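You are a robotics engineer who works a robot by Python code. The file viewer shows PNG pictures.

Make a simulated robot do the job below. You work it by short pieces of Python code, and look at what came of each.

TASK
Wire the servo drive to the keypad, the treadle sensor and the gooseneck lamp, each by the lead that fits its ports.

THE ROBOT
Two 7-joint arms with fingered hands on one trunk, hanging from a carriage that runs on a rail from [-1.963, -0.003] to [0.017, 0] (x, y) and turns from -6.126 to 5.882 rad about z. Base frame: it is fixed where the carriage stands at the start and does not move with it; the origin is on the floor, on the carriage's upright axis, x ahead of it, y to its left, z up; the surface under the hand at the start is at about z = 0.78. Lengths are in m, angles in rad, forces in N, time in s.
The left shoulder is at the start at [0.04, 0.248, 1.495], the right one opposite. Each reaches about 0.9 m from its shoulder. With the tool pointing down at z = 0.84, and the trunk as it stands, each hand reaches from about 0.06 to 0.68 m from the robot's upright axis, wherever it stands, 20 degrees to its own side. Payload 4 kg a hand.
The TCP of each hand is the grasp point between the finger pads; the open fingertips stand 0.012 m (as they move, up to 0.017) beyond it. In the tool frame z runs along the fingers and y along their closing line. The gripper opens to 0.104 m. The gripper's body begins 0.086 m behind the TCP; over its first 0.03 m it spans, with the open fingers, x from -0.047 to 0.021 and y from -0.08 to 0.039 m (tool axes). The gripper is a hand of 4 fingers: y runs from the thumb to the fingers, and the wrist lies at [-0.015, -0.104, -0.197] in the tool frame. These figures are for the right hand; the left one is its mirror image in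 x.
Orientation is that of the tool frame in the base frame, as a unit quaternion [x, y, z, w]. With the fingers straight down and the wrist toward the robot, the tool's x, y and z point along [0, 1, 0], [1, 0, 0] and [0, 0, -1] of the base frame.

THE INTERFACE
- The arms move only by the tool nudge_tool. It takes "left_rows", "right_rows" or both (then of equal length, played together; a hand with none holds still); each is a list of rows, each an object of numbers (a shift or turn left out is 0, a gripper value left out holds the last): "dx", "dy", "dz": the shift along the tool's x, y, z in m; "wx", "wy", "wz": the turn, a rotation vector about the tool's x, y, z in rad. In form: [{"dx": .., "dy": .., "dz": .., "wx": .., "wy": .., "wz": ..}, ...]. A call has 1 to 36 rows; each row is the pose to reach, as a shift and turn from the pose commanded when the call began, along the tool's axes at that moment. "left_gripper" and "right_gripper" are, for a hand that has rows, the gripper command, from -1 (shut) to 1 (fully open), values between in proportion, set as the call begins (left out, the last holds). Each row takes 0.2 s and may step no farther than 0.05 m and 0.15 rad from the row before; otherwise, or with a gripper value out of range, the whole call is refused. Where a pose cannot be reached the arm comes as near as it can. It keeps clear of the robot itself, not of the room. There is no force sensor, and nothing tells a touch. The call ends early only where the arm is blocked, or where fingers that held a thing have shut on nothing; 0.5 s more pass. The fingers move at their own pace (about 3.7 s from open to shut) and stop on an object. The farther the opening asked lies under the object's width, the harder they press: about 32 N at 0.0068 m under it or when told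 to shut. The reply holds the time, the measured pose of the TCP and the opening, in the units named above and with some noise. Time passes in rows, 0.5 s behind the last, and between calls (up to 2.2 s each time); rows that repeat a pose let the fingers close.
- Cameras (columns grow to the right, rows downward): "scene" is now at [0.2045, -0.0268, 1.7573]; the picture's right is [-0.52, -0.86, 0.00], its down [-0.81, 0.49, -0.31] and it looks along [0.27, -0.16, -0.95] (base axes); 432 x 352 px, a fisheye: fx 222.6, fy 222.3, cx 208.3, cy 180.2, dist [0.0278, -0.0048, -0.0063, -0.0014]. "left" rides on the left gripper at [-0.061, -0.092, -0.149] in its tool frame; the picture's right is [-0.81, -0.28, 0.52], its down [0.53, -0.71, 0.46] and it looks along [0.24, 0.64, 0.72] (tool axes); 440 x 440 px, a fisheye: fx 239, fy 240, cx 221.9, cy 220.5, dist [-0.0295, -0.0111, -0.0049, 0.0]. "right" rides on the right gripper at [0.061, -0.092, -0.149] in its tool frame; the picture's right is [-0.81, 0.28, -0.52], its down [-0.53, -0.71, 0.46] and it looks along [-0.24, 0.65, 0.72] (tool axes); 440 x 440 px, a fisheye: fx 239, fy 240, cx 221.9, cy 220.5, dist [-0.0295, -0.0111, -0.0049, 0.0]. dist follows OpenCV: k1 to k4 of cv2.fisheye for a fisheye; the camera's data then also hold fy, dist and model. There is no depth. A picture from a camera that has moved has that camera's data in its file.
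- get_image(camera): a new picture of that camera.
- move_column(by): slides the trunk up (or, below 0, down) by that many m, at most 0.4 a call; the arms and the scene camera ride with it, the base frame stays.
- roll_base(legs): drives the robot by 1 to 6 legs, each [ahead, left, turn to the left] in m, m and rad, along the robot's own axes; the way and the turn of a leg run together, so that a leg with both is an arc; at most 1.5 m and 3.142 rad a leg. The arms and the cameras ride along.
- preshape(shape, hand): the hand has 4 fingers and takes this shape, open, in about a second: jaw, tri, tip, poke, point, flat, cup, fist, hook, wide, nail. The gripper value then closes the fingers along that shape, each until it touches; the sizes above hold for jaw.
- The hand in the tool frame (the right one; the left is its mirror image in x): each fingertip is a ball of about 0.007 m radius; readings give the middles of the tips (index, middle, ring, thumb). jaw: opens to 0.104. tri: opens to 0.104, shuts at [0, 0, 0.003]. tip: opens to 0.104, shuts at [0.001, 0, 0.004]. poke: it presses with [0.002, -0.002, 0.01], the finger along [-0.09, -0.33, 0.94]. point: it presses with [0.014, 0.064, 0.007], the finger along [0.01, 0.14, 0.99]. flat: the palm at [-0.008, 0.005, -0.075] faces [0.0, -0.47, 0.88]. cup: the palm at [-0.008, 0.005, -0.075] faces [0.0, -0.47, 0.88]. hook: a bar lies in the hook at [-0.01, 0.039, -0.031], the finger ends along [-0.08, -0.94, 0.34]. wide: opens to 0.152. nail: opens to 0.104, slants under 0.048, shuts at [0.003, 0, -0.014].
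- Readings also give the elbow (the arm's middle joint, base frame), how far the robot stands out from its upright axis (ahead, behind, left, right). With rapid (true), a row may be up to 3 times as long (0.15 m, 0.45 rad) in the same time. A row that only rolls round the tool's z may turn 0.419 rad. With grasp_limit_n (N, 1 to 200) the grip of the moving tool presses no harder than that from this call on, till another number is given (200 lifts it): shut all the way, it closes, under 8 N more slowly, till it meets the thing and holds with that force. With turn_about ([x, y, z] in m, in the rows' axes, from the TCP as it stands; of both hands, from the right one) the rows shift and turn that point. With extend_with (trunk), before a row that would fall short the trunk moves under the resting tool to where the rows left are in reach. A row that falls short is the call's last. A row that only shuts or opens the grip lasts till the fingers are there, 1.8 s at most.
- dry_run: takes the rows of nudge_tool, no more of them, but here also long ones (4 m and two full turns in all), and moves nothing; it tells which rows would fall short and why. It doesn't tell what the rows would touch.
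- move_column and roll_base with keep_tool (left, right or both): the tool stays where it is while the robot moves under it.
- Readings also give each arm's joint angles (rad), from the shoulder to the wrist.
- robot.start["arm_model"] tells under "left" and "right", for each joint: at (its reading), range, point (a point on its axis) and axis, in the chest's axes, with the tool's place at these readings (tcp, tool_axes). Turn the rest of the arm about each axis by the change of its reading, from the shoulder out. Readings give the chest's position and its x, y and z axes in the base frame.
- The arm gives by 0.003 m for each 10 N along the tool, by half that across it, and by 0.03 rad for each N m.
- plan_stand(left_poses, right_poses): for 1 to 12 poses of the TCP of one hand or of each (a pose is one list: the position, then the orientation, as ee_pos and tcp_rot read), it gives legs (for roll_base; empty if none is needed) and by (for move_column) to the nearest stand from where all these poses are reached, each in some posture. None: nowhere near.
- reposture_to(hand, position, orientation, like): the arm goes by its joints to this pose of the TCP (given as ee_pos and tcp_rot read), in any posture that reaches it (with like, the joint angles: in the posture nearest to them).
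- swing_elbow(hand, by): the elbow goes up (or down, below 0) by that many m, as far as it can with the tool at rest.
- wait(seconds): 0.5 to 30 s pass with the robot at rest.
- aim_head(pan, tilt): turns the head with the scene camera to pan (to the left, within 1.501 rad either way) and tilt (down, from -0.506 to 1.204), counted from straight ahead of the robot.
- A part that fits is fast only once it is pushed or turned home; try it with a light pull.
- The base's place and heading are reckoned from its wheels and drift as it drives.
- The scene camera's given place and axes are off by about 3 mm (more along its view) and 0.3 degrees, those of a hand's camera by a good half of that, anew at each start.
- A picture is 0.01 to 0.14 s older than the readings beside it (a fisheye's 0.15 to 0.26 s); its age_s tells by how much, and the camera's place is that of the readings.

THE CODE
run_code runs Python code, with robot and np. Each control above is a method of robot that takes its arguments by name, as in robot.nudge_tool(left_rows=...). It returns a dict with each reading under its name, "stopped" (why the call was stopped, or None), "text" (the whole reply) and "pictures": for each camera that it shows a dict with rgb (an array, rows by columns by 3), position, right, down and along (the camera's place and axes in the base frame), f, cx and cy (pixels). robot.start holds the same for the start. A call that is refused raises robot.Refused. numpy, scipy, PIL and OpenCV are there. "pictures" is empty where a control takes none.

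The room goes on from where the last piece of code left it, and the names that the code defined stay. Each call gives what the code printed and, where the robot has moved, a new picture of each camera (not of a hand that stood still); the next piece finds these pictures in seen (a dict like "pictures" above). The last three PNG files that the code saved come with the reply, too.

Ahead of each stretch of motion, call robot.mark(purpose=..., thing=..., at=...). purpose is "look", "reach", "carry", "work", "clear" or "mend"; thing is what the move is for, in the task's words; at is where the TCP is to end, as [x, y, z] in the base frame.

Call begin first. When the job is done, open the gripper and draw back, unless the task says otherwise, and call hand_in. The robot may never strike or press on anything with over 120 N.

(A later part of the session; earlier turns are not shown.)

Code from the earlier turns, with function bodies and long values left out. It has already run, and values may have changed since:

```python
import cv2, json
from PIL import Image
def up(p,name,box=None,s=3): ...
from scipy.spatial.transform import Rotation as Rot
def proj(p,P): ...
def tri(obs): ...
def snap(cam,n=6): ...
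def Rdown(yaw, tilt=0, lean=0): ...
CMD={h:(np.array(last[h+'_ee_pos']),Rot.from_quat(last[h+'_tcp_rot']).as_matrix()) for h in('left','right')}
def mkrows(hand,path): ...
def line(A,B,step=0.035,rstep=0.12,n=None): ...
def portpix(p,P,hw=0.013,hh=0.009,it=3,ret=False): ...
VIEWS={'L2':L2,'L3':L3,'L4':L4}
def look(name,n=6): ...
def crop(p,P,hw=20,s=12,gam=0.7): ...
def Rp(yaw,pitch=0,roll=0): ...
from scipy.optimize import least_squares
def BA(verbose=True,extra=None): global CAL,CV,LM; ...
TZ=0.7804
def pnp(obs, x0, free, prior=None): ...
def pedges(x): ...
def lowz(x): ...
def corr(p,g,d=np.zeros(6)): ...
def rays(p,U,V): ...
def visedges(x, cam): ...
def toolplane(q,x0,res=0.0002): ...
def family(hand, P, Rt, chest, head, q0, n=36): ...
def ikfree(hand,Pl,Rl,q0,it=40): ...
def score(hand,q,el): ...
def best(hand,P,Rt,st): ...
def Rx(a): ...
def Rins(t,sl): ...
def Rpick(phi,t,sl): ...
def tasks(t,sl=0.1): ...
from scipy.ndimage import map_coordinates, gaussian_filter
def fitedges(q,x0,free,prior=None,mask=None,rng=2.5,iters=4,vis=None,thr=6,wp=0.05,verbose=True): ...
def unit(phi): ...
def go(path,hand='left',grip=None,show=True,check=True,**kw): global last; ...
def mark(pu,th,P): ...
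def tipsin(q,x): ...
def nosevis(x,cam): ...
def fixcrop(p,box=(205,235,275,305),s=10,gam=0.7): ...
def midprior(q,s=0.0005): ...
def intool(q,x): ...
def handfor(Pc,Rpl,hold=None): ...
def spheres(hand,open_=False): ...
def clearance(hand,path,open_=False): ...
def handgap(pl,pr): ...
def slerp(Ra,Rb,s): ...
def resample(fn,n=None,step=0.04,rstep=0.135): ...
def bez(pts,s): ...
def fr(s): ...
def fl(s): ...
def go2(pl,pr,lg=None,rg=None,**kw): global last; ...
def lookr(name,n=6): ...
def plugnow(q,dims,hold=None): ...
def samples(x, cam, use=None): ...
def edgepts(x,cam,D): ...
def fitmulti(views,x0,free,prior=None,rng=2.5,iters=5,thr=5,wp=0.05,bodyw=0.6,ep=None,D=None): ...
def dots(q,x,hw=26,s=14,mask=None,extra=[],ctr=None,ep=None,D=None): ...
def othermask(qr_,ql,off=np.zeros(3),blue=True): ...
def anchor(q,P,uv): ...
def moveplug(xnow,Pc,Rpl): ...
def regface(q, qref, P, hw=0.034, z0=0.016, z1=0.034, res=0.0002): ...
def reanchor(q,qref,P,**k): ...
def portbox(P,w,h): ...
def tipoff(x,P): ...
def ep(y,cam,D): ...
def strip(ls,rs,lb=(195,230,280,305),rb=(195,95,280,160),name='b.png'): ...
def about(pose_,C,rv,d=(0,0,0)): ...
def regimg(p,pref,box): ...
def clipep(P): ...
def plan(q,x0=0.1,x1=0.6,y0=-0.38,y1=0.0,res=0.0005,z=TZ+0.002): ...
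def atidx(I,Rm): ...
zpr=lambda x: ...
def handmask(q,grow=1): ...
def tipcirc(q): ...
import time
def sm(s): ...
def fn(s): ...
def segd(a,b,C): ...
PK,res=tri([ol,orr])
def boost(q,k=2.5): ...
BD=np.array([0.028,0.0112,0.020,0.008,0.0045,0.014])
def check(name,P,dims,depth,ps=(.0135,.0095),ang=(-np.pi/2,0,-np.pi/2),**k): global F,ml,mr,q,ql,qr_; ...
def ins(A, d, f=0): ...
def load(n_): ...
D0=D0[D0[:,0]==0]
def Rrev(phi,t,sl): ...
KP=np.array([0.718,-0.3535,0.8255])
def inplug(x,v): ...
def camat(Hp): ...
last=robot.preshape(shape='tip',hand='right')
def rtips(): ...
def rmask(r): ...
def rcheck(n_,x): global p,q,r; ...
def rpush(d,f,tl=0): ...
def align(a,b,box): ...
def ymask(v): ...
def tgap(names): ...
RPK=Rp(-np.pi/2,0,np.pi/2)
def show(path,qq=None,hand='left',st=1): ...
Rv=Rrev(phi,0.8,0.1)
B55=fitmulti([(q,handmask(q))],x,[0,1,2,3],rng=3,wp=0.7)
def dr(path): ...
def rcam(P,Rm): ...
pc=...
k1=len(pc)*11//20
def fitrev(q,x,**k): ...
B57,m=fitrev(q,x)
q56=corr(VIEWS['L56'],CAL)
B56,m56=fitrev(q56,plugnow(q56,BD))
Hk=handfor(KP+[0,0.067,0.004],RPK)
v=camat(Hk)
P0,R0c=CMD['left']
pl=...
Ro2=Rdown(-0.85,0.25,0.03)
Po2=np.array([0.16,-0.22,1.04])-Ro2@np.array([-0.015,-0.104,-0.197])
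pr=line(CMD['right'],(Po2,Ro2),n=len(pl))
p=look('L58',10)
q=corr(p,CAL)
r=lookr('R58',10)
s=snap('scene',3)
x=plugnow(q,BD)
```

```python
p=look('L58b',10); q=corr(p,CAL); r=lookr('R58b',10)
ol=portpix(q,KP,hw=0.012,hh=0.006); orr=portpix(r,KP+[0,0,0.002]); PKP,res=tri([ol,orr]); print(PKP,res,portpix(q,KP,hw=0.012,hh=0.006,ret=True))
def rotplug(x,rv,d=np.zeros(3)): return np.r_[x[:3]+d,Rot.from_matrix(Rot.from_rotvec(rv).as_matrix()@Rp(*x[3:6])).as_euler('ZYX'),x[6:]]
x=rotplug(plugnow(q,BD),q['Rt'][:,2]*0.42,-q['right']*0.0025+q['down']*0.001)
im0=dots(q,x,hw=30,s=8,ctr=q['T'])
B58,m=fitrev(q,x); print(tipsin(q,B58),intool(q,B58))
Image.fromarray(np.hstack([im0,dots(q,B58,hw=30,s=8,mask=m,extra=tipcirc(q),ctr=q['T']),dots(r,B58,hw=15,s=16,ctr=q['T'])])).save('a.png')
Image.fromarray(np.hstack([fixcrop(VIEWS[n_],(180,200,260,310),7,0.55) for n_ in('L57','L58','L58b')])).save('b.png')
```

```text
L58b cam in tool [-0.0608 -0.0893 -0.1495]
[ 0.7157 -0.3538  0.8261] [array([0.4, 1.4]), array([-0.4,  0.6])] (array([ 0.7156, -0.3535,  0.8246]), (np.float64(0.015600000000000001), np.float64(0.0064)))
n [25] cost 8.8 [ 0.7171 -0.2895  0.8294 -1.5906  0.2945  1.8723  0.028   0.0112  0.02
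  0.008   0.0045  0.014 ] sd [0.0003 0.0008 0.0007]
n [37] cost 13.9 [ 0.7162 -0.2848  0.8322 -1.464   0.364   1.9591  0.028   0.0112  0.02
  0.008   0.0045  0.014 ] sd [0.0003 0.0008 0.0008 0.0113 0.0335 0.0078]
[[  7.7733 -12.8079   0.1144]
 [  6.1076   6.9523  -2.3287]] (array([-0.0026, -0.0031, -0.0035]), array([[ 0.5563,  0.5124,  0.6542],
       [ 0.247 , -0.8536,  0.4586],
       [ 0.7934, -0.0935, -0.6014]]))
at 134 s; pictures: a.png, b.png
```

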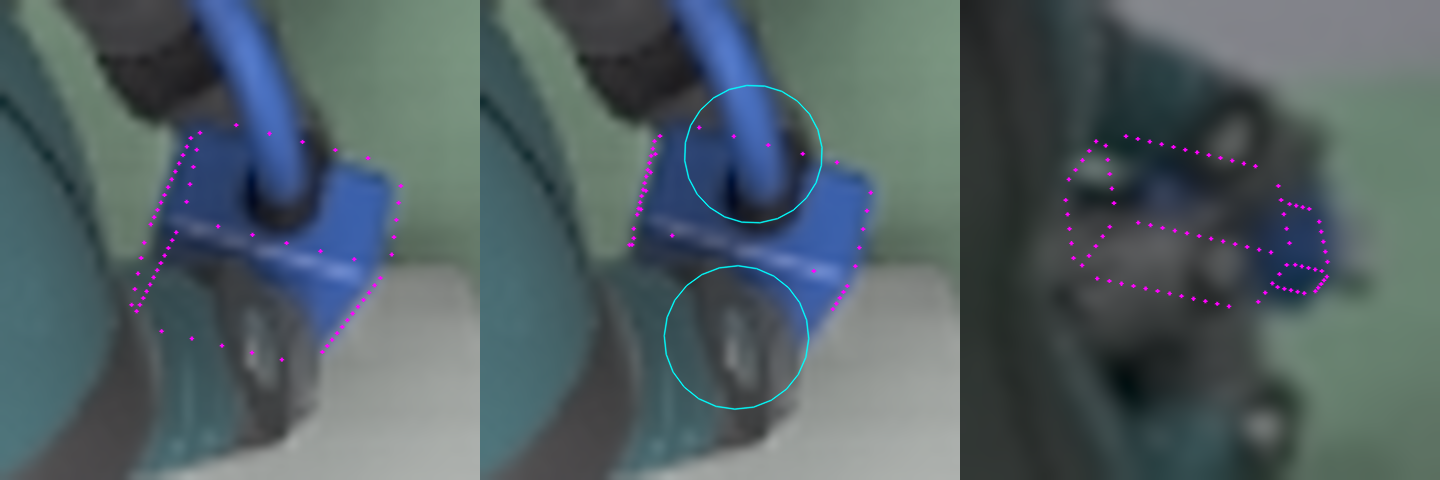

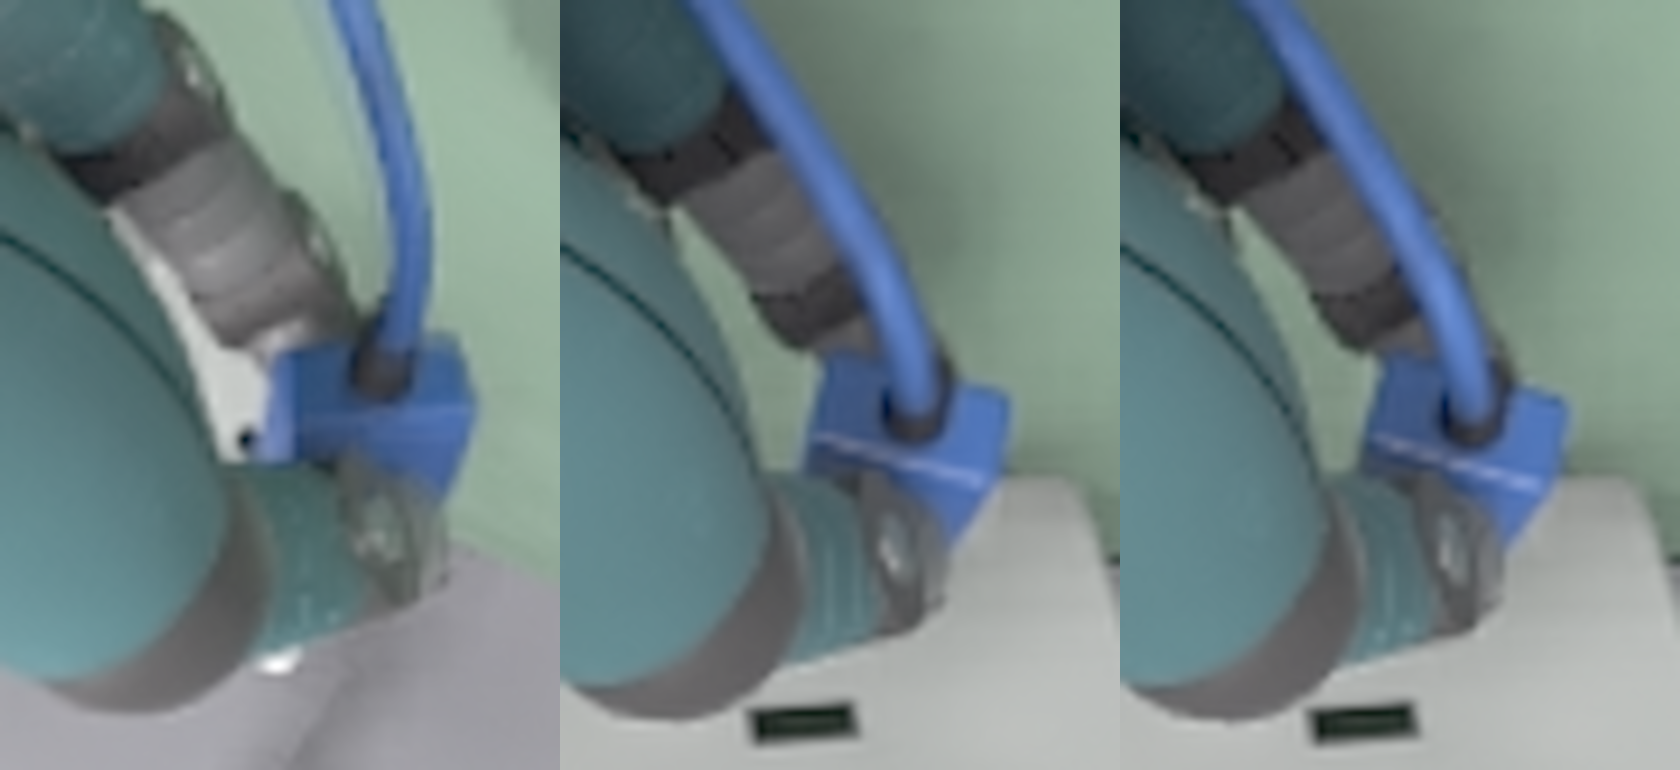

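```python
mark('mend','keypad lead (blue), second plug',CMD['left'][0])
go([CMD['left']]*2,grip=-1,grasp_limit_n=8)
p=look('L59',8); q=corr(p,CAL); r=lookr('R59',8)
Image.fromarray(np.hstack([fixcrop(VIEWS[n_],(180,200,260,310),7,0.55) for n_ in('L57','L58b','L59')])).save('b.png')
```

```text
t 135.2 stopped None pos [ 0.7168 -0.2889  0.8303] err mm [ 2.7 -1.   1.5] rot err [ 0.0047 -0.0007  0.0014] open 0.0042 
 q [-0.473, 1.497, -0.33, 1.363, 0.211, -0.215, -1.422] elbow [0.4532, 0.0449, 1.2129] chest [-0.1185, 0.0001, 1.2554] tips [0.0, 0.0109, 0.0041] [0.0027, -0.011, 0.0036]
L59 cam in tool [-0.0609 -0.09   -0.1487]
at 143 s; pictures: scene, b.png
```

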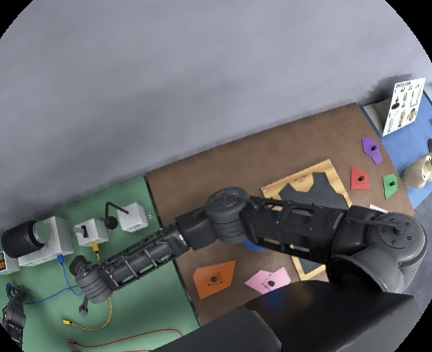

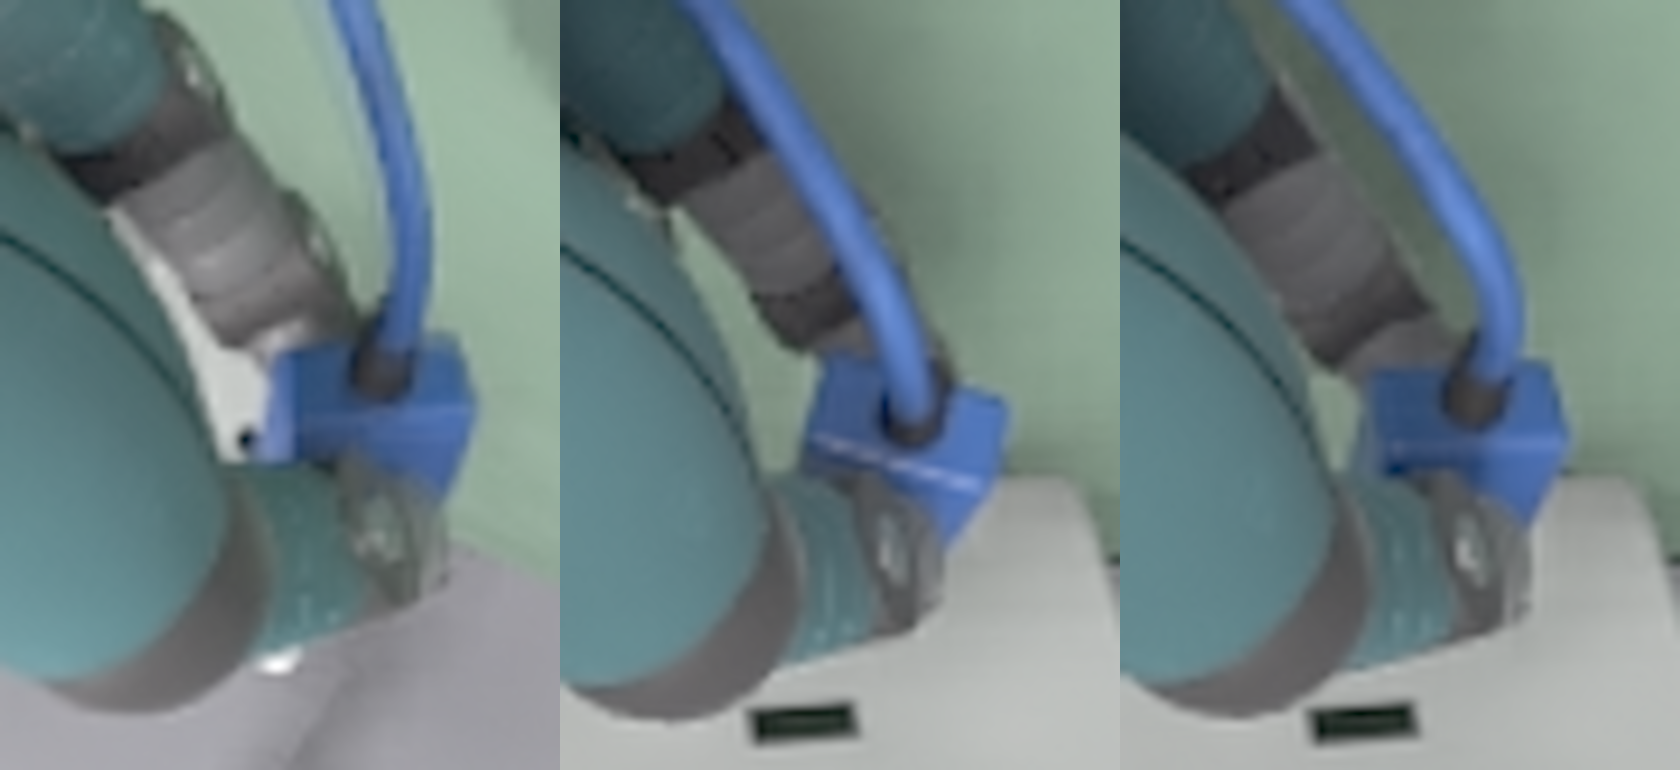

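```python
p=look('L59',12); q=corr(p,CAL); r=lookr('R59',16)
ol=portpix(q,KP,hw=0.012,hh=0.006); orr=portpix(r,KP+[0,0,0.002]); PKP,res=tri([ol,orr]); print(PKP,res)
REFL=anchor(q,PKP,ol[1:]); REFR=anchor(r,PKP,orr[1:]); off=REFL['position']-q['position']; print(off)
REFL['T']=q['T']+off
x=plugnow(REFL,BD); x[:3]+=-q['right']*0.003+q['down']*0.002
B59,m=fitrev(REFL,x); print(tipsin(REFL,B59),intool(REFL,B59),B59[3:6]-[-np.pi/2,0,np.pi/2],tipoff(B59,PKP))
Image.fromarray(np.hstack([dots(REFL,B59,hw=24,s=16,mask=m,ctr=q['T']),dots(REFR,B59,hw=16,s=24,ctr=q['T'])])).save('a.png')
Image.fromarray(np.hstack([crop(REFL,q['T'],24,16,0.55),crop(boost(REFR,1.5),q['T'],16,24,0.55)])).save('b.png')
```

```text
L59 cam in tool [-0.0609 -0.09   -0.1487]
[ 0.7157 -0.3537  0.8261] [array([0.4, 1.5]), array([-0.4,  0.6])]
[ 0.0003 -0.0007  0.0014]
n [26] cost 6.7 [ 0.7171 -0.2891  0.8329 -1.5728  0.0064  1.569   0.028   0.0112  0.02
  0.008   0.0045  0.014 ] sd [0.0003 0.0008 0.0007]
n [29] cost 8.0 [ 0.7167 -0.288   0.8338 -1.5764  0.0251  1.5243  0.028   0.0112  0.02
  0.008   0.0045  0.014 ] sd [0.0004 0.0009 0.0009 0.0311 0.0425 0.0312]
[[  3.6665 -14.9831  -2.0472]
 [  6.8079   6.8475  -1.2055]] (array([-0.0011, -0.0036, -0.0015]), array([[ 0.6858, -0.0031,  0.7278],
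       [-0.0754, -0.9949,  0.0669],
       [ 0.7239, -0.1008, -0.6825]])) [-0.0056  0.0251 -0.0465] [ 0.91 43.7   7.06]
at 159 s; pictures: a.png, b.png
```

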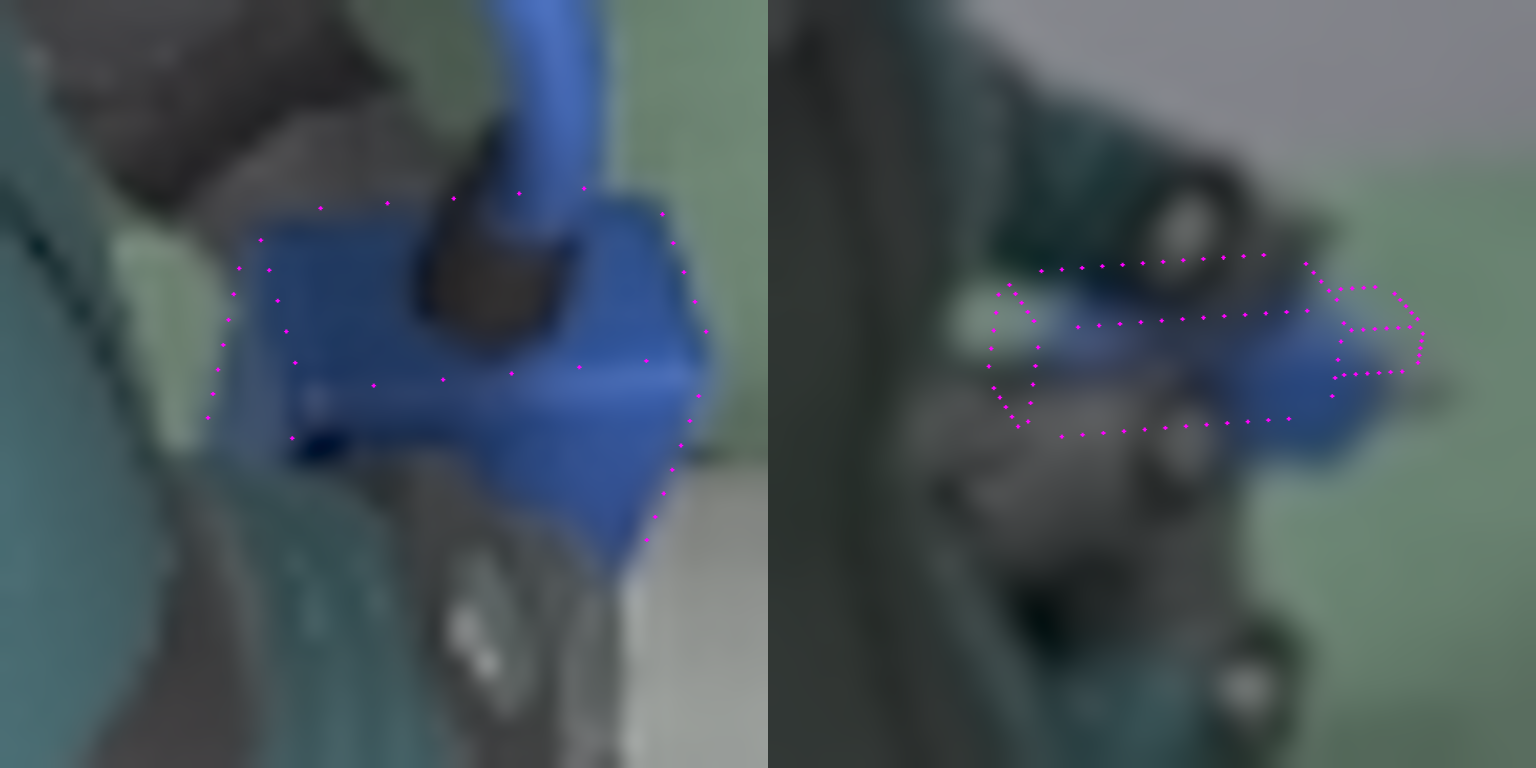

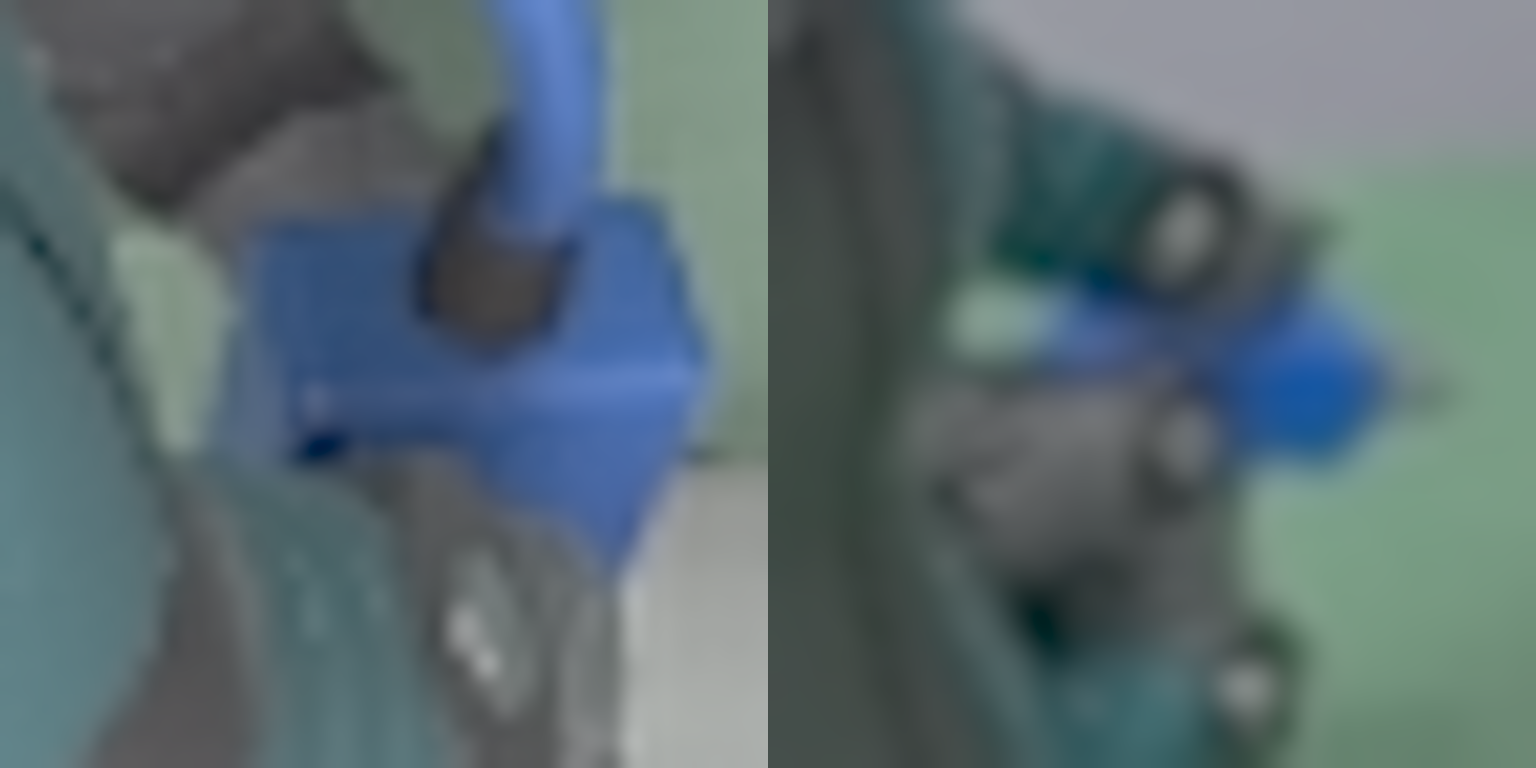

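```python
def rmaskK(rv,x):
    m=np.ones((440,440),np.uint8)
    c=proj(rv,inplug(x,[0.014,0,0]))
    cv2.circle(m,tuple(np.round(c+[1.5,0.5]).astype(int)),5,0,-1)
    return m
d=B59[:3]-REFL['position']; d/=np.linalg.norm(d)
x=B59.copy(); x[:3]+=d*0.0065; x[7]=0.0115; x[8]=0.0207
mr=rmaskK(REFR,x)
G=fitmulti([(REFL,m),(boost(REFR,1.5),mr)],x,[0,1,2,3,4,5,7,8],rng=1.5,wp=0.5,iters=7,bodyw=1)
print(tipsin(REFL,G),intool(REFL,G),G[3:6]-[-np.pi/2,0,np.pi/2],tipoff(G,PKP))
Image.fromarray(np.hstack([dots(REFL,G,hw=24,s=16,mask=m,ctr=q['T']),dots(boost(REFR,1.5),G,hw=16,s=24,ctr=q['T'])])).save('a.png')
# size check on the seated first plug, seen close up
ims=[]
for n_ in('L55','L57'):
    v=corr(VIEWS[n_],CAL); x=np.r_[PK+[0,0.014,0],-np.pi/2,0,-np.pi/2,BD]
    X=fitmulti([(v,None)],x,[0,2],rng=3,D=D0); X=fitmulti([(v,None)],X,[0,2,3,4,5,6,7,8],rng=2,D=D0,wp=0.3); ims.append(dots(v,X,hw=24,s=12,ctr=X[:3],D=D0))
Image.fromarray(np.hstack(ims)).save('b.png')
```

```text
n [34, 28] cost 35.4 [ 0.7188 -0.2922  0.8289 -1.5066  0.1824  1.495   0.028   0.0116  0.021
  0.008   0.0045  0.014 ] sd [0.0001 0.0003 0.0003 0.0124 0.0107 0.0208 0.0003 0.0002]
[[  0.98   -10.2873  -0.0651]
 [  0.6635  11.7121   1.6895]] (array([0.0002, 0.0006, 0.0037]), array([[ 0.6211,  0.0694,  0.7807],
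       [ 0.0732, -0.9969,  0.0304],
       [ 0.7803,  0.0383, -0.6242]])) [ 0.0642  0.1824 -0.0758] [ 4.52 39.96 -1.25]
n [58] cost 27.8 [ 0.3901 -0.3392  0.8243 -1.5708  0.     -1.5708  0.028   0.0112  0.02
  0.008   0.0045  0.014 ] sd [0.0001 0.0001]
n [62] cost 17.4 [ 0.3902 -0.3392  0.8243 -1.5408  0.0267 -1.5311  0.0307  0.0118  0.0194
  0.008   0.0045  0.014 ] sd [0.0002 0.0001 0.0398 0.0103 0.0117 0.0023 0.0001 0.0007]
n [63] cost 24.1 [ 0.391  -0.3392  0.824  -1.5708  0.     -1.5708  0.028   0.0112  0.02
  0.008   0.0045  0.014 ] sd [0.0001 0.0001]
n [60] cost 18.1 [ 0.3911 -0.3392  0.8242 -1.5837 -0.0352 -1.5119  0.0281  0.0107  0.0205
  0.008   0.0045  0.014 ] sd [0.0002 0.0002 0.025  0.0288 0.0201 0.0028 0.0003 0.0003]
at 159 s; pictures: a.png, b.png
```

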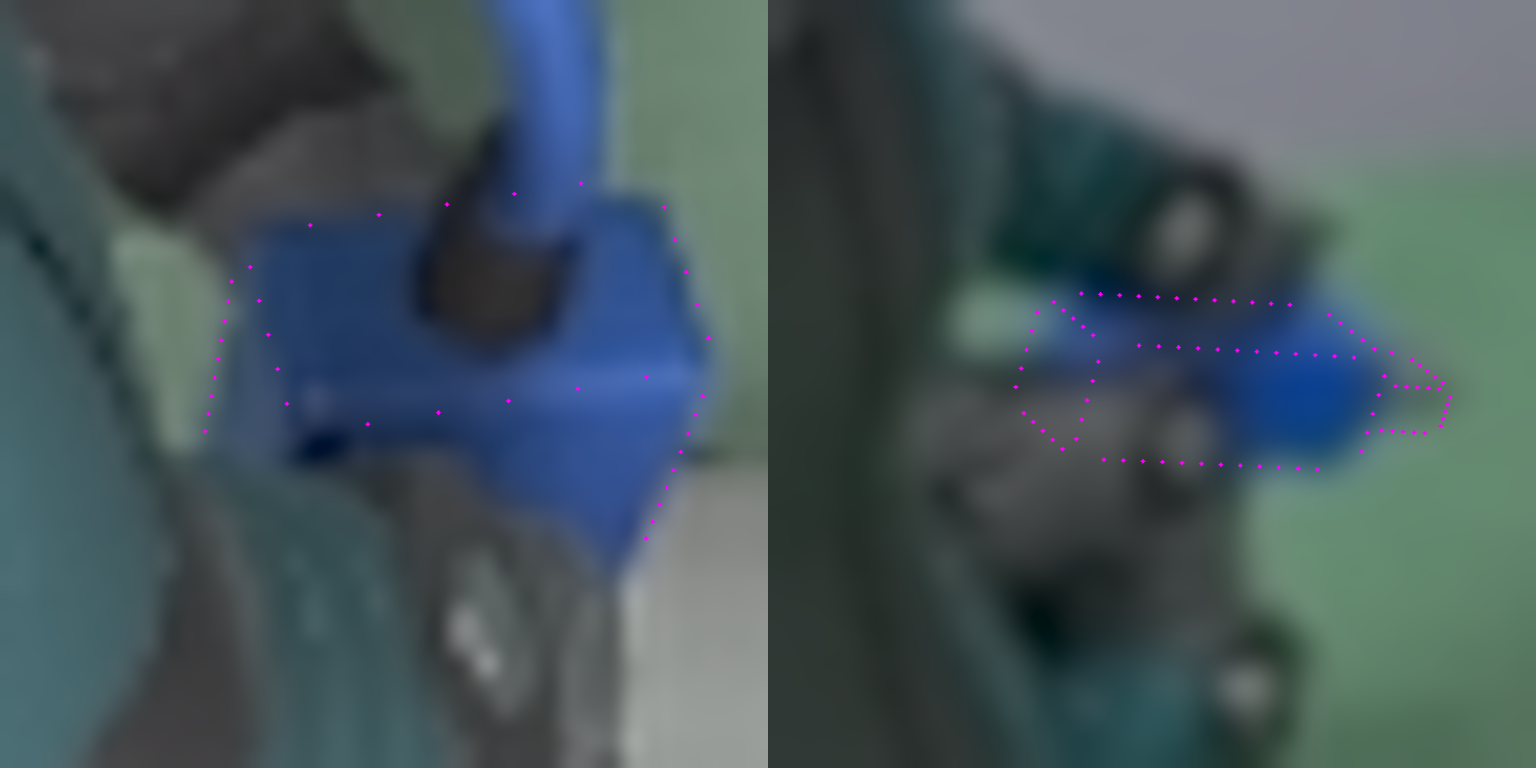

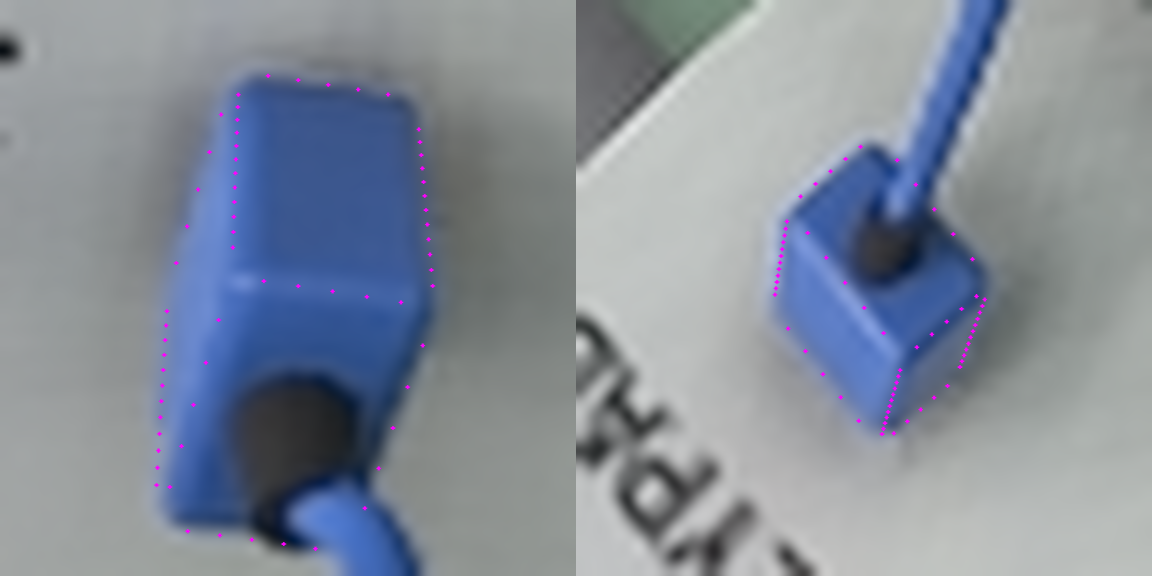

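```python
from scipy.ndimage import gaussian_filter, distance_transform_edt
def rays(p,U,V):
    x=(U-p['cx'])/p['f']; y=(V-p['cy'])/p.get('fy',p['f']); td=np.hypot(x,y); k=p['dist']; th=td.copy()
    for _ in range(10): th-=(th*(1+k[0]*th**2+k[1]*th**4+k[2]*th**6+k[3]*th**8)-td)/(1+3*k[0]*th**2+5*k[1]*th**4+7*k[2]*th**6+9*k[3]*th**8)
    s=np.sin(th)/np.maximum(td,1e-9)
    return (x*s)[...,None]*p['right']+(y*s)[...,None]*p['down']+np.cos(th)[...,None]*p['along']
def sdbox(P,c,h,r):
    d=P-c; a=np.abs(d)-(h-r); o=np.maximum(a,0); n=np.linalg.norm(o,axis=-1)
    return n+np.minimum(a.max(-1),0)-r, o*np.sign(d)/np.maximum(n,1e-12)[...,None]
def sdcyl(P,c,h,r):
    d=P-c; rad=np.hypot(d[...,1],d[...,2])+1e-12; a=np.stack([np.abs(d[...,0])-(h[0]-r),rad-(h[1]-r)],-1); o=np.maximum(a,0); n=np.linalg.norm(o,axis=-1)
    N=np.stack([o[...,0]*np.sign(d[...,0]),o[...,1]*d[...,1]/rad,o[...,1]*d[...,2]/rad],-1)/np.maximum(n,1e-12)[...,None]
    return n+np.minimum(a.max(-1),0)-r,N
def trace(o,D,c,h,r,fp,sd=sdbox):
    tc=D@(c-o); R_=np.linalg.norm(h); lo=tc-R_; hi=tc+R_; t0=lo.copy()
    for _ in range(11):
        mid=(lo+hi)/2; g=sd(o+D*(mid+2e-5)[...,None],c,h,r)[0]>sd(o+D*mid[...,None],c,h,r)[0]; hi=np.where(g,mid,hi); lo=np.where(g,lo,mid)
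    dm=sd(o+D*hi[...,None],c,h,r)[0]; lo=t0
    for _ in range(11):
        mid=(lo+hi)/2; g=sd(o+D*mid[...,None],c,h,r)[0]<0; hi=np.where(g,mid,hi); lo=np.where(g,lo,mid)
    N=sd(o+D*lo[...,None],c,h,min(max(r,fp),h.min()*0.9))[1]
    return np.clip(0.5-dm/fp,0,1),lo,N
class RV:
    def __init__(s,v,ctr,hw,mask,x,sig,ss=2,sd=sdbox,ymin=None):
        u,w=np.round(proj(v,ctr)).astype(int); s.v=v; s.ss=ss; s.sig=sig; s.sd=sd; s.ymin=ymin; s.sl=(slice(w-hw,w+hw),slice(u-hw,u+hw))
        g=(np.arange(2*hw*ss)+.5)/ss-.5; U,V=np.meshgrid(u-hw+g,w-hw+g); s.D=rays(v,U,V)
        s.im=np.asarray(v['rgb'],np.float32)[s.sl]; s.fp=np.linalg.norm(ctr-v['position'])/v['f']/ss; s.mask=mask[s.sl]>0; s.setbg(x)
    def setbg(s,x,grow=1.6):
        a=s.basis(x,0)[1]; dist=distance_transform_edt(a<0.3); bad=(dist<=grow)|s.mask
        idx=distance_transform_edt(bad,return_indices=True)[1]; s.bg=gaussian_filter(s.im[idx[0],idx[1]],(0.7,0.7,0)); s.use=(dist<=grow+0.5)&~s.mask
    def basis(s,x,sig=None):
        sig=s.sig if sig is None else sig
        Rm=Rp(*x[3:6]); o=Rm.T@(s.v['position']-x[:3]); D=s.D@Rm
        a,t,N=trace(o,D,np.zeros(3),x[6:9]/2,0.0012,s.fp,s.sd); a2,t2,N2=trace(o,D,np.array([x[6]/2+x[9]/2-0.001,0,0]),x[9:12]/2+[0.001,0,0],0.0004,s.fp,s.sd)
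        if s.ymin is not None: a2=a2*np.clip(0.5+(s.v['position'][1]+s.D[...,1]*t2-s.ymin)/s.fp,0,1)
        fr=np.clip(0.5+(t-t2)/s.fp,0,1); a2v=a2*(1-a*(1-fr)); av=a*(1-a2*fr)
        B=np.concatenate([av[...,None]*N**2,av[...,None]*N*np.roll(N,1,-1),a2v[...,None]*N2**2],-1)
        if sig: B=gaussian_filter(B,(sig*s.ss,sig*s.ss,0))
        n=B.shape[0]//s.ss; B=B.reshape(n,s.ss,n,s.ss,-1).mean((1,3)); return B,B[...,[0,1,2,6,7,8]].sum(-1)
    def res(s,x,img=False):
        B,a=s.basis(x); Y=s.im-(1-a)[...,None]*s.bg; A_=B[s.use]
        Rg_=np.zeros((7,9)); Rg_[0,3]=Rg_[1,4]=Rg_[2,5]=0.3; Rg_[3,[0,1]]=Rg_[4,[1,2]]=[.1,-.1]; Rg_[5,[6,7]]=Rg_[6,[7,8]]=[.2,-.2]
        c=np.linalg.solve(A_.T@A_+Rg_.T@Rg_+1e-4*np.eye(9),A_.T@Y[s.use])
        if img: return np.where(s.use[...,None],B@c+(1-a)[...,None]*s.bg,s.im*0.6)
        return (A_@c-Y[s.use]).ravel()
def rfit(rvs,x,free,prior=None,ps=[3e-3]*3+[.15]*3+[5e-4]*6,n=12,ws=None):
    x0=np.array(x,float); sc=np.array([1e-3]*3+[.05]*3+[1e-3]*6)[free]; ps=np.array(ps)[free]; ws=ws or [1]*len(rvs)
    def f(v):
        y=x0.copy(); y[free]+=v*sc; r=np.concatenate([a.res(y)*w/8 for a,w in zip(rvs,ws)])
        return np.r_[0.5*np.sign(r)*np.sqrt(4*np.log1p(r**2/4)),v*sc/ps,prior(y) if prior else []]
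    def J(v):
        f0=f(v); return np.array([(f(v+0.08*e)-f0)/0.08 for e in np.eye(len(v))]).T
    s_=least_squares(f,np.zeros(len(free)),J,max_nfev=n); y=x0.copy(); y[free]+=s_.x*sc
    print('cost',round(s_.cost,1),y,'sd',np.sqrt(np.diag(np.linalg.inv(s_.jac.T@s_.jac)))*sc); return y
def rshow(rvs,x,name='a.png',S=384):
    f=lambda im:(np.clip(cv2.resize(im.astype(np.float32),(S,S),interpolation=cv2.INTER_CUBIC)/255,0,1)**.6*255).astype(np.uint8)
    Image.fromarray(np.hstack([f(i) for a in rvs for i in(a.im,a.res(x,True))])).save(name)
def cropmask(v,ctr,hw,s,polys):
    u,w=np.round(proj(v,ctr)).astype(int); m=np.zeros((440,440),np.uint8)
    for pl_ in polys: cv2.fillPoly(m,[np.round((np.array(pl_)+.5)/s-.5+[u-hw,w-hw]).astype(np.int32)],1)
    return m
mL=cropmask(REFL,q['T'],24,16,[[(0,200),(130,330),(150,445),(290,445),(300,430),(470,435),(490,490),(580,520),(630,600),(630,768),(0,768)],[(490,0),(470,130),(405,250),(410,320),(490,362),(565,335),(600,240),(625,150),(625,0)]])
mR=cropmask(REFR,q['T'],16,24,[[(0,0),(590,0),(590,240),(540,280),(490,330),(480,470),(490,768),(0,768)]])
x=B59.copy(); x[:3]+=d*0.0065; x[7]=0.0115; x[8]=0.0206; x[4]=0.06; x[5]=1.56
t0=time.time()
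rvs=[RV(REFL,q['T'],24,mL,x,0.5),RV(REFR,q['T'],16,mR,x,0.7,ss=3)]
G=rfit(rvs,x,[0,1,2,3,4,5,7,8],ws=[1,2])
for a in rvs: a.setbg(G)
G=rfit(rvs,G,[0,1,2,3,4,5,7,8],ws=[1,2])
print(time.time()-t0,tipsin(REFL,G),G[3:6]-[-np.pi/2,0,np.pi/2],tipoff(G,PKP))
rshow(rvs,G)
Image.fromarray(np.hstack([dots(REFL,G,hw=24,s=16,mask=mL,ctr=q['T']),dots(boost(REFR,1.5),G,hw=16,s=24,ctr=q['T'])])).save('b.png')
```

```text
cost 231.2 [ 0.7187 -0.2913  0.8292 -1.4842  0.1939  1.4332  0.028   0.0115  0.0207
  0.008   0.0045  0.014 ] sd [0.0001 0.0003 0.0002 0.0103 0.0122 0.0158 0.0002 0.0001]
cost 215.7 [ 0.719  -0.2912  0.8287 -1.446   0.2096  1.3403  0.028   0.0118  0.0206
  0.008   0.0045  0.014 ] sd [0.0001 0.0002 0.0002 0.0088 0.0082 0.0144 0.0002 0.0001]
34.59451389312744 [[ 2.1574 -9.7841 -1.3127]
 [ 1.2301 11.6124  4.0239]] [ 0.1248  0.2096 -0.2305] [ 5.98 41.23 -2.05]
at 159 s; pictures: a.png, b.png
```

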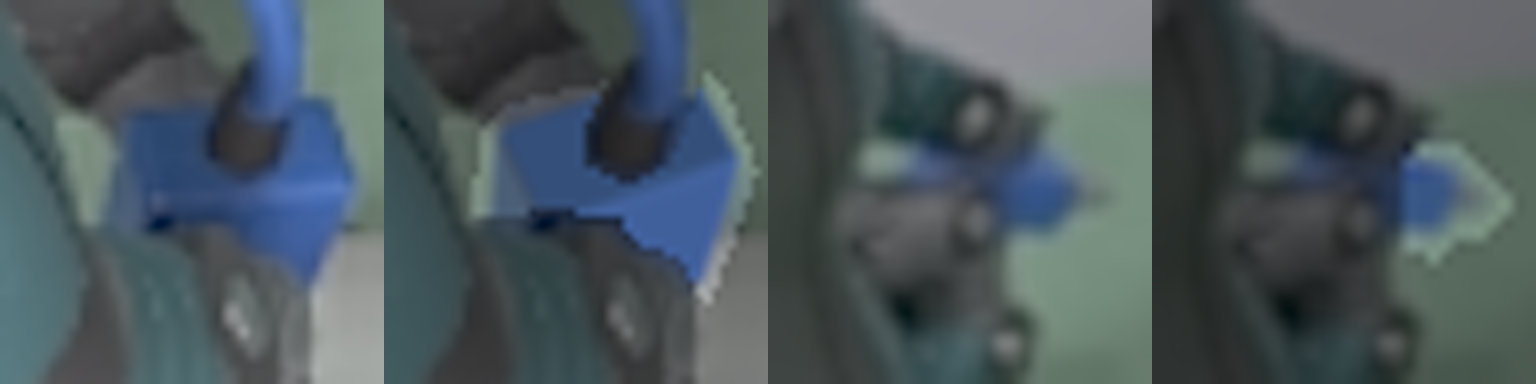

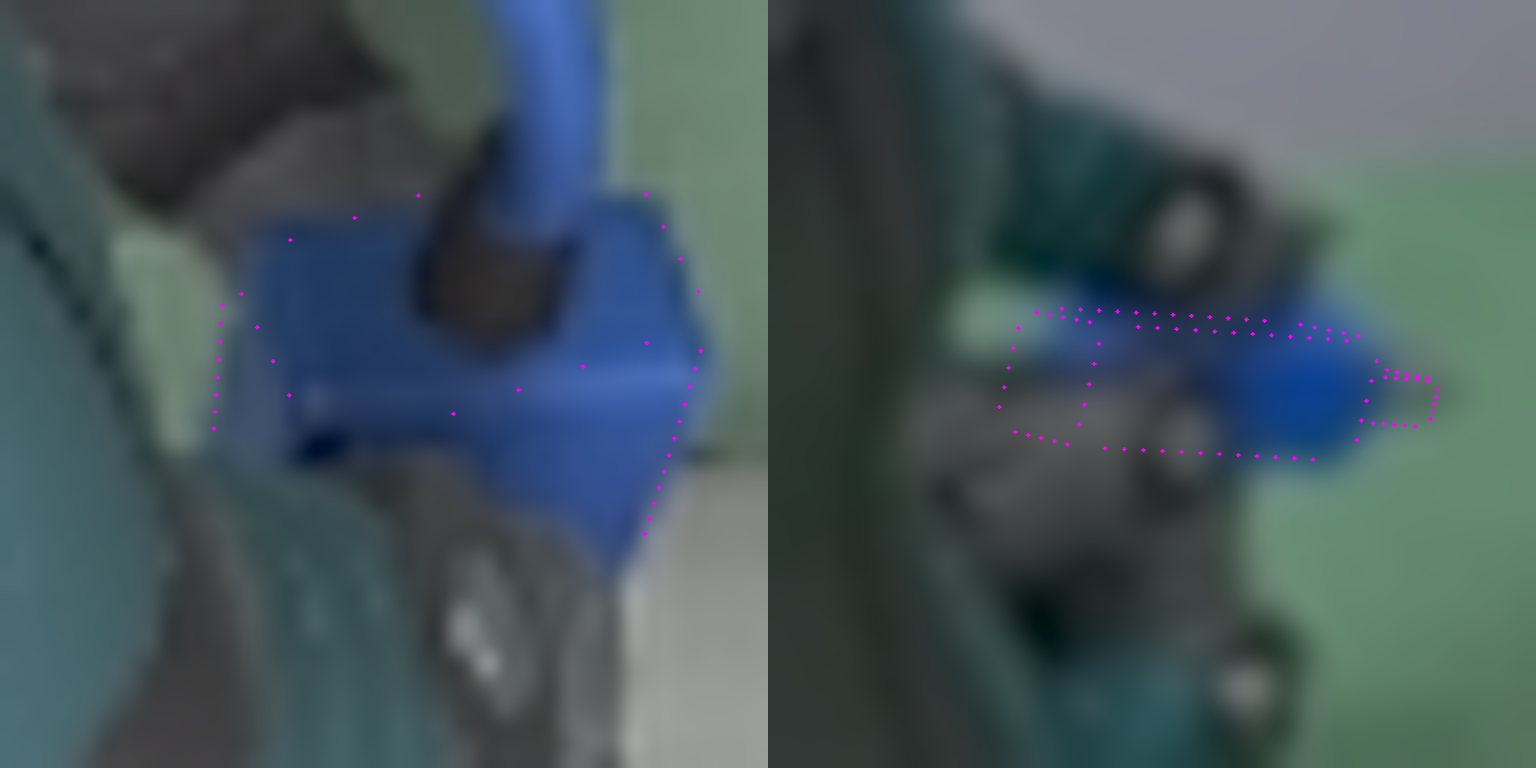

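```python
def edgeobs(v,ctr,hw,s,segs):
    u,w=np.round(proj(v,ctr)).astype(int); img=np.asarray(v['rgb'],np.float32); out=[]
    for dsc,a,b,kind in segs:
        a=(np.array(a)+.5)/s-.5+[u-hw,w-hw]; b=(np.array(b)+.5)/s-.5+[u-hw,w-hw]; L=np.linalg.norm(b-a); d=(b-a)/L; nr=np.array([-d[1],d[0]])
        ss=np.arange(-1.7,1.71,0.05)
        for t in np.linspace(0,L,max(2,int(L/1.5)+1)):
            m=a+d*t; prof=0
            for o in(-0.6,0,0.6):
                Q=m+ss[:,None]*nr+o*d; prof=prof+np.stack([map_coordinates(img[...,k],[Q[:,1],Q[:,0]],order=3) for k in range(3)],-1)/3
            if kind=='ridge': Lm=prof.mean(1); g=(2*Lm[20:-20]-Lm[:-40]-Lm[40:]); s2=ss[20:-20]
            elif kind=='blue': c=prof[:,2]-prof[:,0]; g=np.abs(c[20:]-c[:-20]); s2=ss[10:-10]
            else: g=np.linalg.norm(prof[20:]-prof[:-20],axis=1); s2=ss[10:-10]
            k=g.argmax()
            if 0<k<len(g)-1: out.append((dsc,m+s2[k]*nr))
    return out
def lineres(v,x,obs):
    Da=np.array([[*d_,-0.9] for d_,_ in obs]); Db=Da.copy(); Db[:,4]=0.9; Dm=Da.copy(); Dm[:,4]=0
    Pm,e,_=edgepts(x,v['position'],Dm); a=proj(v,Pm-e*0.008); b=proj(v,Pm+e*0.008); d=(b-a)/np.linalg.norm(b-a,axis=1)[:,None]
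    M=np.array([m for _,m in obs])-proj(v,Pm); return M[:,0]*-d[:,1]+M[:,1]*d[:,0]
RT,RBo,RR,TR,BL,RL=(0,2,-1,1),(0,2,-1,-1),(0,1,-1,-1),(0,0,1,-1),(0,0,-1,1),(0,1,1,-1)
segs59=[(RT,(345,400),(670,376),'ridge'),(RBo,(280,222),(400,214),'blue'),(RBo,(620,197),(645,196),'sil'),(RR,(670,225),(705,345),'sil'),(TR,(702,405),(640,535),'sil'),(BL,(238,280),(205,425),'sil')]
ob=edgeobs(REFL,q['T'],24,16,segs59)
def linefit(v,x,ob,free,ps=[3e-3]*3+[.15]*3+[5e-4]*6,extra=None):
    x0=x.copy(); sc=np.array([1e-3]*3+[.05]*3+[1e-3]*6)[free]; ps=np.array(ps)[free]
    def f(w):
        y=x0.copy(); y[free]+=w*sc; return np.r_[lineres(v,y,ob)/0.2,w*sc/ps,extra(y) if extra else []]
    s_=least_squares(f,np.zeros(len(free)),loss='soft_l1'); y=x0.copy(); y[free]+=s_.x*sc
    print('cost',round(s_.cost,1),len(ob),y,'sd',np.sqrt(np.diag(np.linalg.inv(s_.jac.T@s_.jac)))*sc); return y
x=B59.copy(); x[:3]+=d*0.0065; x[7]=0.0115; x[8]=0.0206
G1=linefit(REFL,x,ob,[0,1,2,3,4,5,7,8]); print(G1[3:6]-[-np.pi/2,0,np.pi/2],tipoff(G1,PKP))
q55=corr(VIEWS['L55'],CAL)
ob55=edgeobs(q55,B55[:3],32,12,[(RT,(335,340),(575,318),'ridge'),(RBo,(285,208),(360,200),'blue'),(RBo,(520,191),(540,190),'sil'),(RR,(563,210),(595,290),'sil'),(TR,(592,340),(520,520),'sil'),(BL,(243,260),(195,465),'sil')])
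x=np.r_[0.4785,-0.1938,TZ+0.01,0.57,0,0,0.028,0.0115,0.0206,BD[3:]]
G55=linefit(q55,x,ob55,[0,1,2,3,4,5,7,8])
def showobs(v,x,ob,ctr,hw,s):
    im=dots(v,x,hw=hw,s=s,ctr=ctr); u,w=np.round(proj(v,ctr)).astype(int)
    for _,m_ in ob: cv2.circle(im,tuple(np.round((m_-[u-hw,w-hw]+.5)*s-.5).astype(int)),3,(255,255,0),-1)
    return im
Image.fromarray(np.hstack([showobs(REFL,G1,ob,q['T'],24,16),showobs(q55,G55,ob55,B55[:3],32,12)])).save('a.png')
rv=RV(REFR,q['T'],16,mR,G,0.7,ss=3)
x=G1.copy(); x[1]=-0.2922; x[2]=0.8275
GRr=rfit([rv],x,[1,2]); rv.setbg(GRr); GRr=rfit([rv],GRr,[1,2,4]); print(tipoff(GRr,PKP))
GJ=rfit([rv],GRr,[0,1,2,3,4,5,7,8],prior=lambda y:lineres(REFL,y,ob)/0.25); print(GJ[3:6]-[-np.pi/2,0,np.pi/2],tipoff(GJ,PKP))
rshow([rv],GJ,'b.png',600)
```

```text
cost 23.7 42 [ 0.7182 -0.2922  0.8302 -1.5729  0.0729  1.5449  0.028   0.0112  0.021
  0.008   0.0045  0.014 ] sd [0.0007 0.002  0.0017 0.0221 0.0211 0.0176 0.0002 0.0003]
[-0.0021  0.0729 -0.0259] [ 2.47 39.55  2.43]
cost 24.2 46 [ 0.4771 -0.1958  0.7892  0.535   0.0127  0.027   0.028   0.0112  0.021
  0.008   0.0045  0.014 ] sd [0.0028 0.0004 0.001  0.0193 0.015  0.0166 0.0002 0.0004]
cost 6.1 [ 0.7182 -0.2912  0.8291 -1.5729  0.0729  1.5449  0.028   0.0112  0.021
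  0.008   0.0045  0.014 ] sd [0.0006 0.0004]
cost 6.2 [ 0.7182 -0.2912  0.8291 -1.5729  0.0729  1.5449  0.028   0.0112  0.021
  0.008   0.0045  0.014 ] sd [0.0006 0.0007 0.0435]
[ 2.47 40.61  1.37]
cost 34.8 [ 0.7184 -0.2923  0.8296 -1.5422  0.1093  1.5675  0.028   0.011   0.0212
  0.008   0.0045  0.014 ] sd [0.0002 0.0006 0.0004 0.0155 0.0169 0.0137 0.0002 0.0001]
[ 0.0286  0.1093 -0.0033] [ 3.41 39.57  1.03]
at 159 s; pictures: a.png, b.png
```

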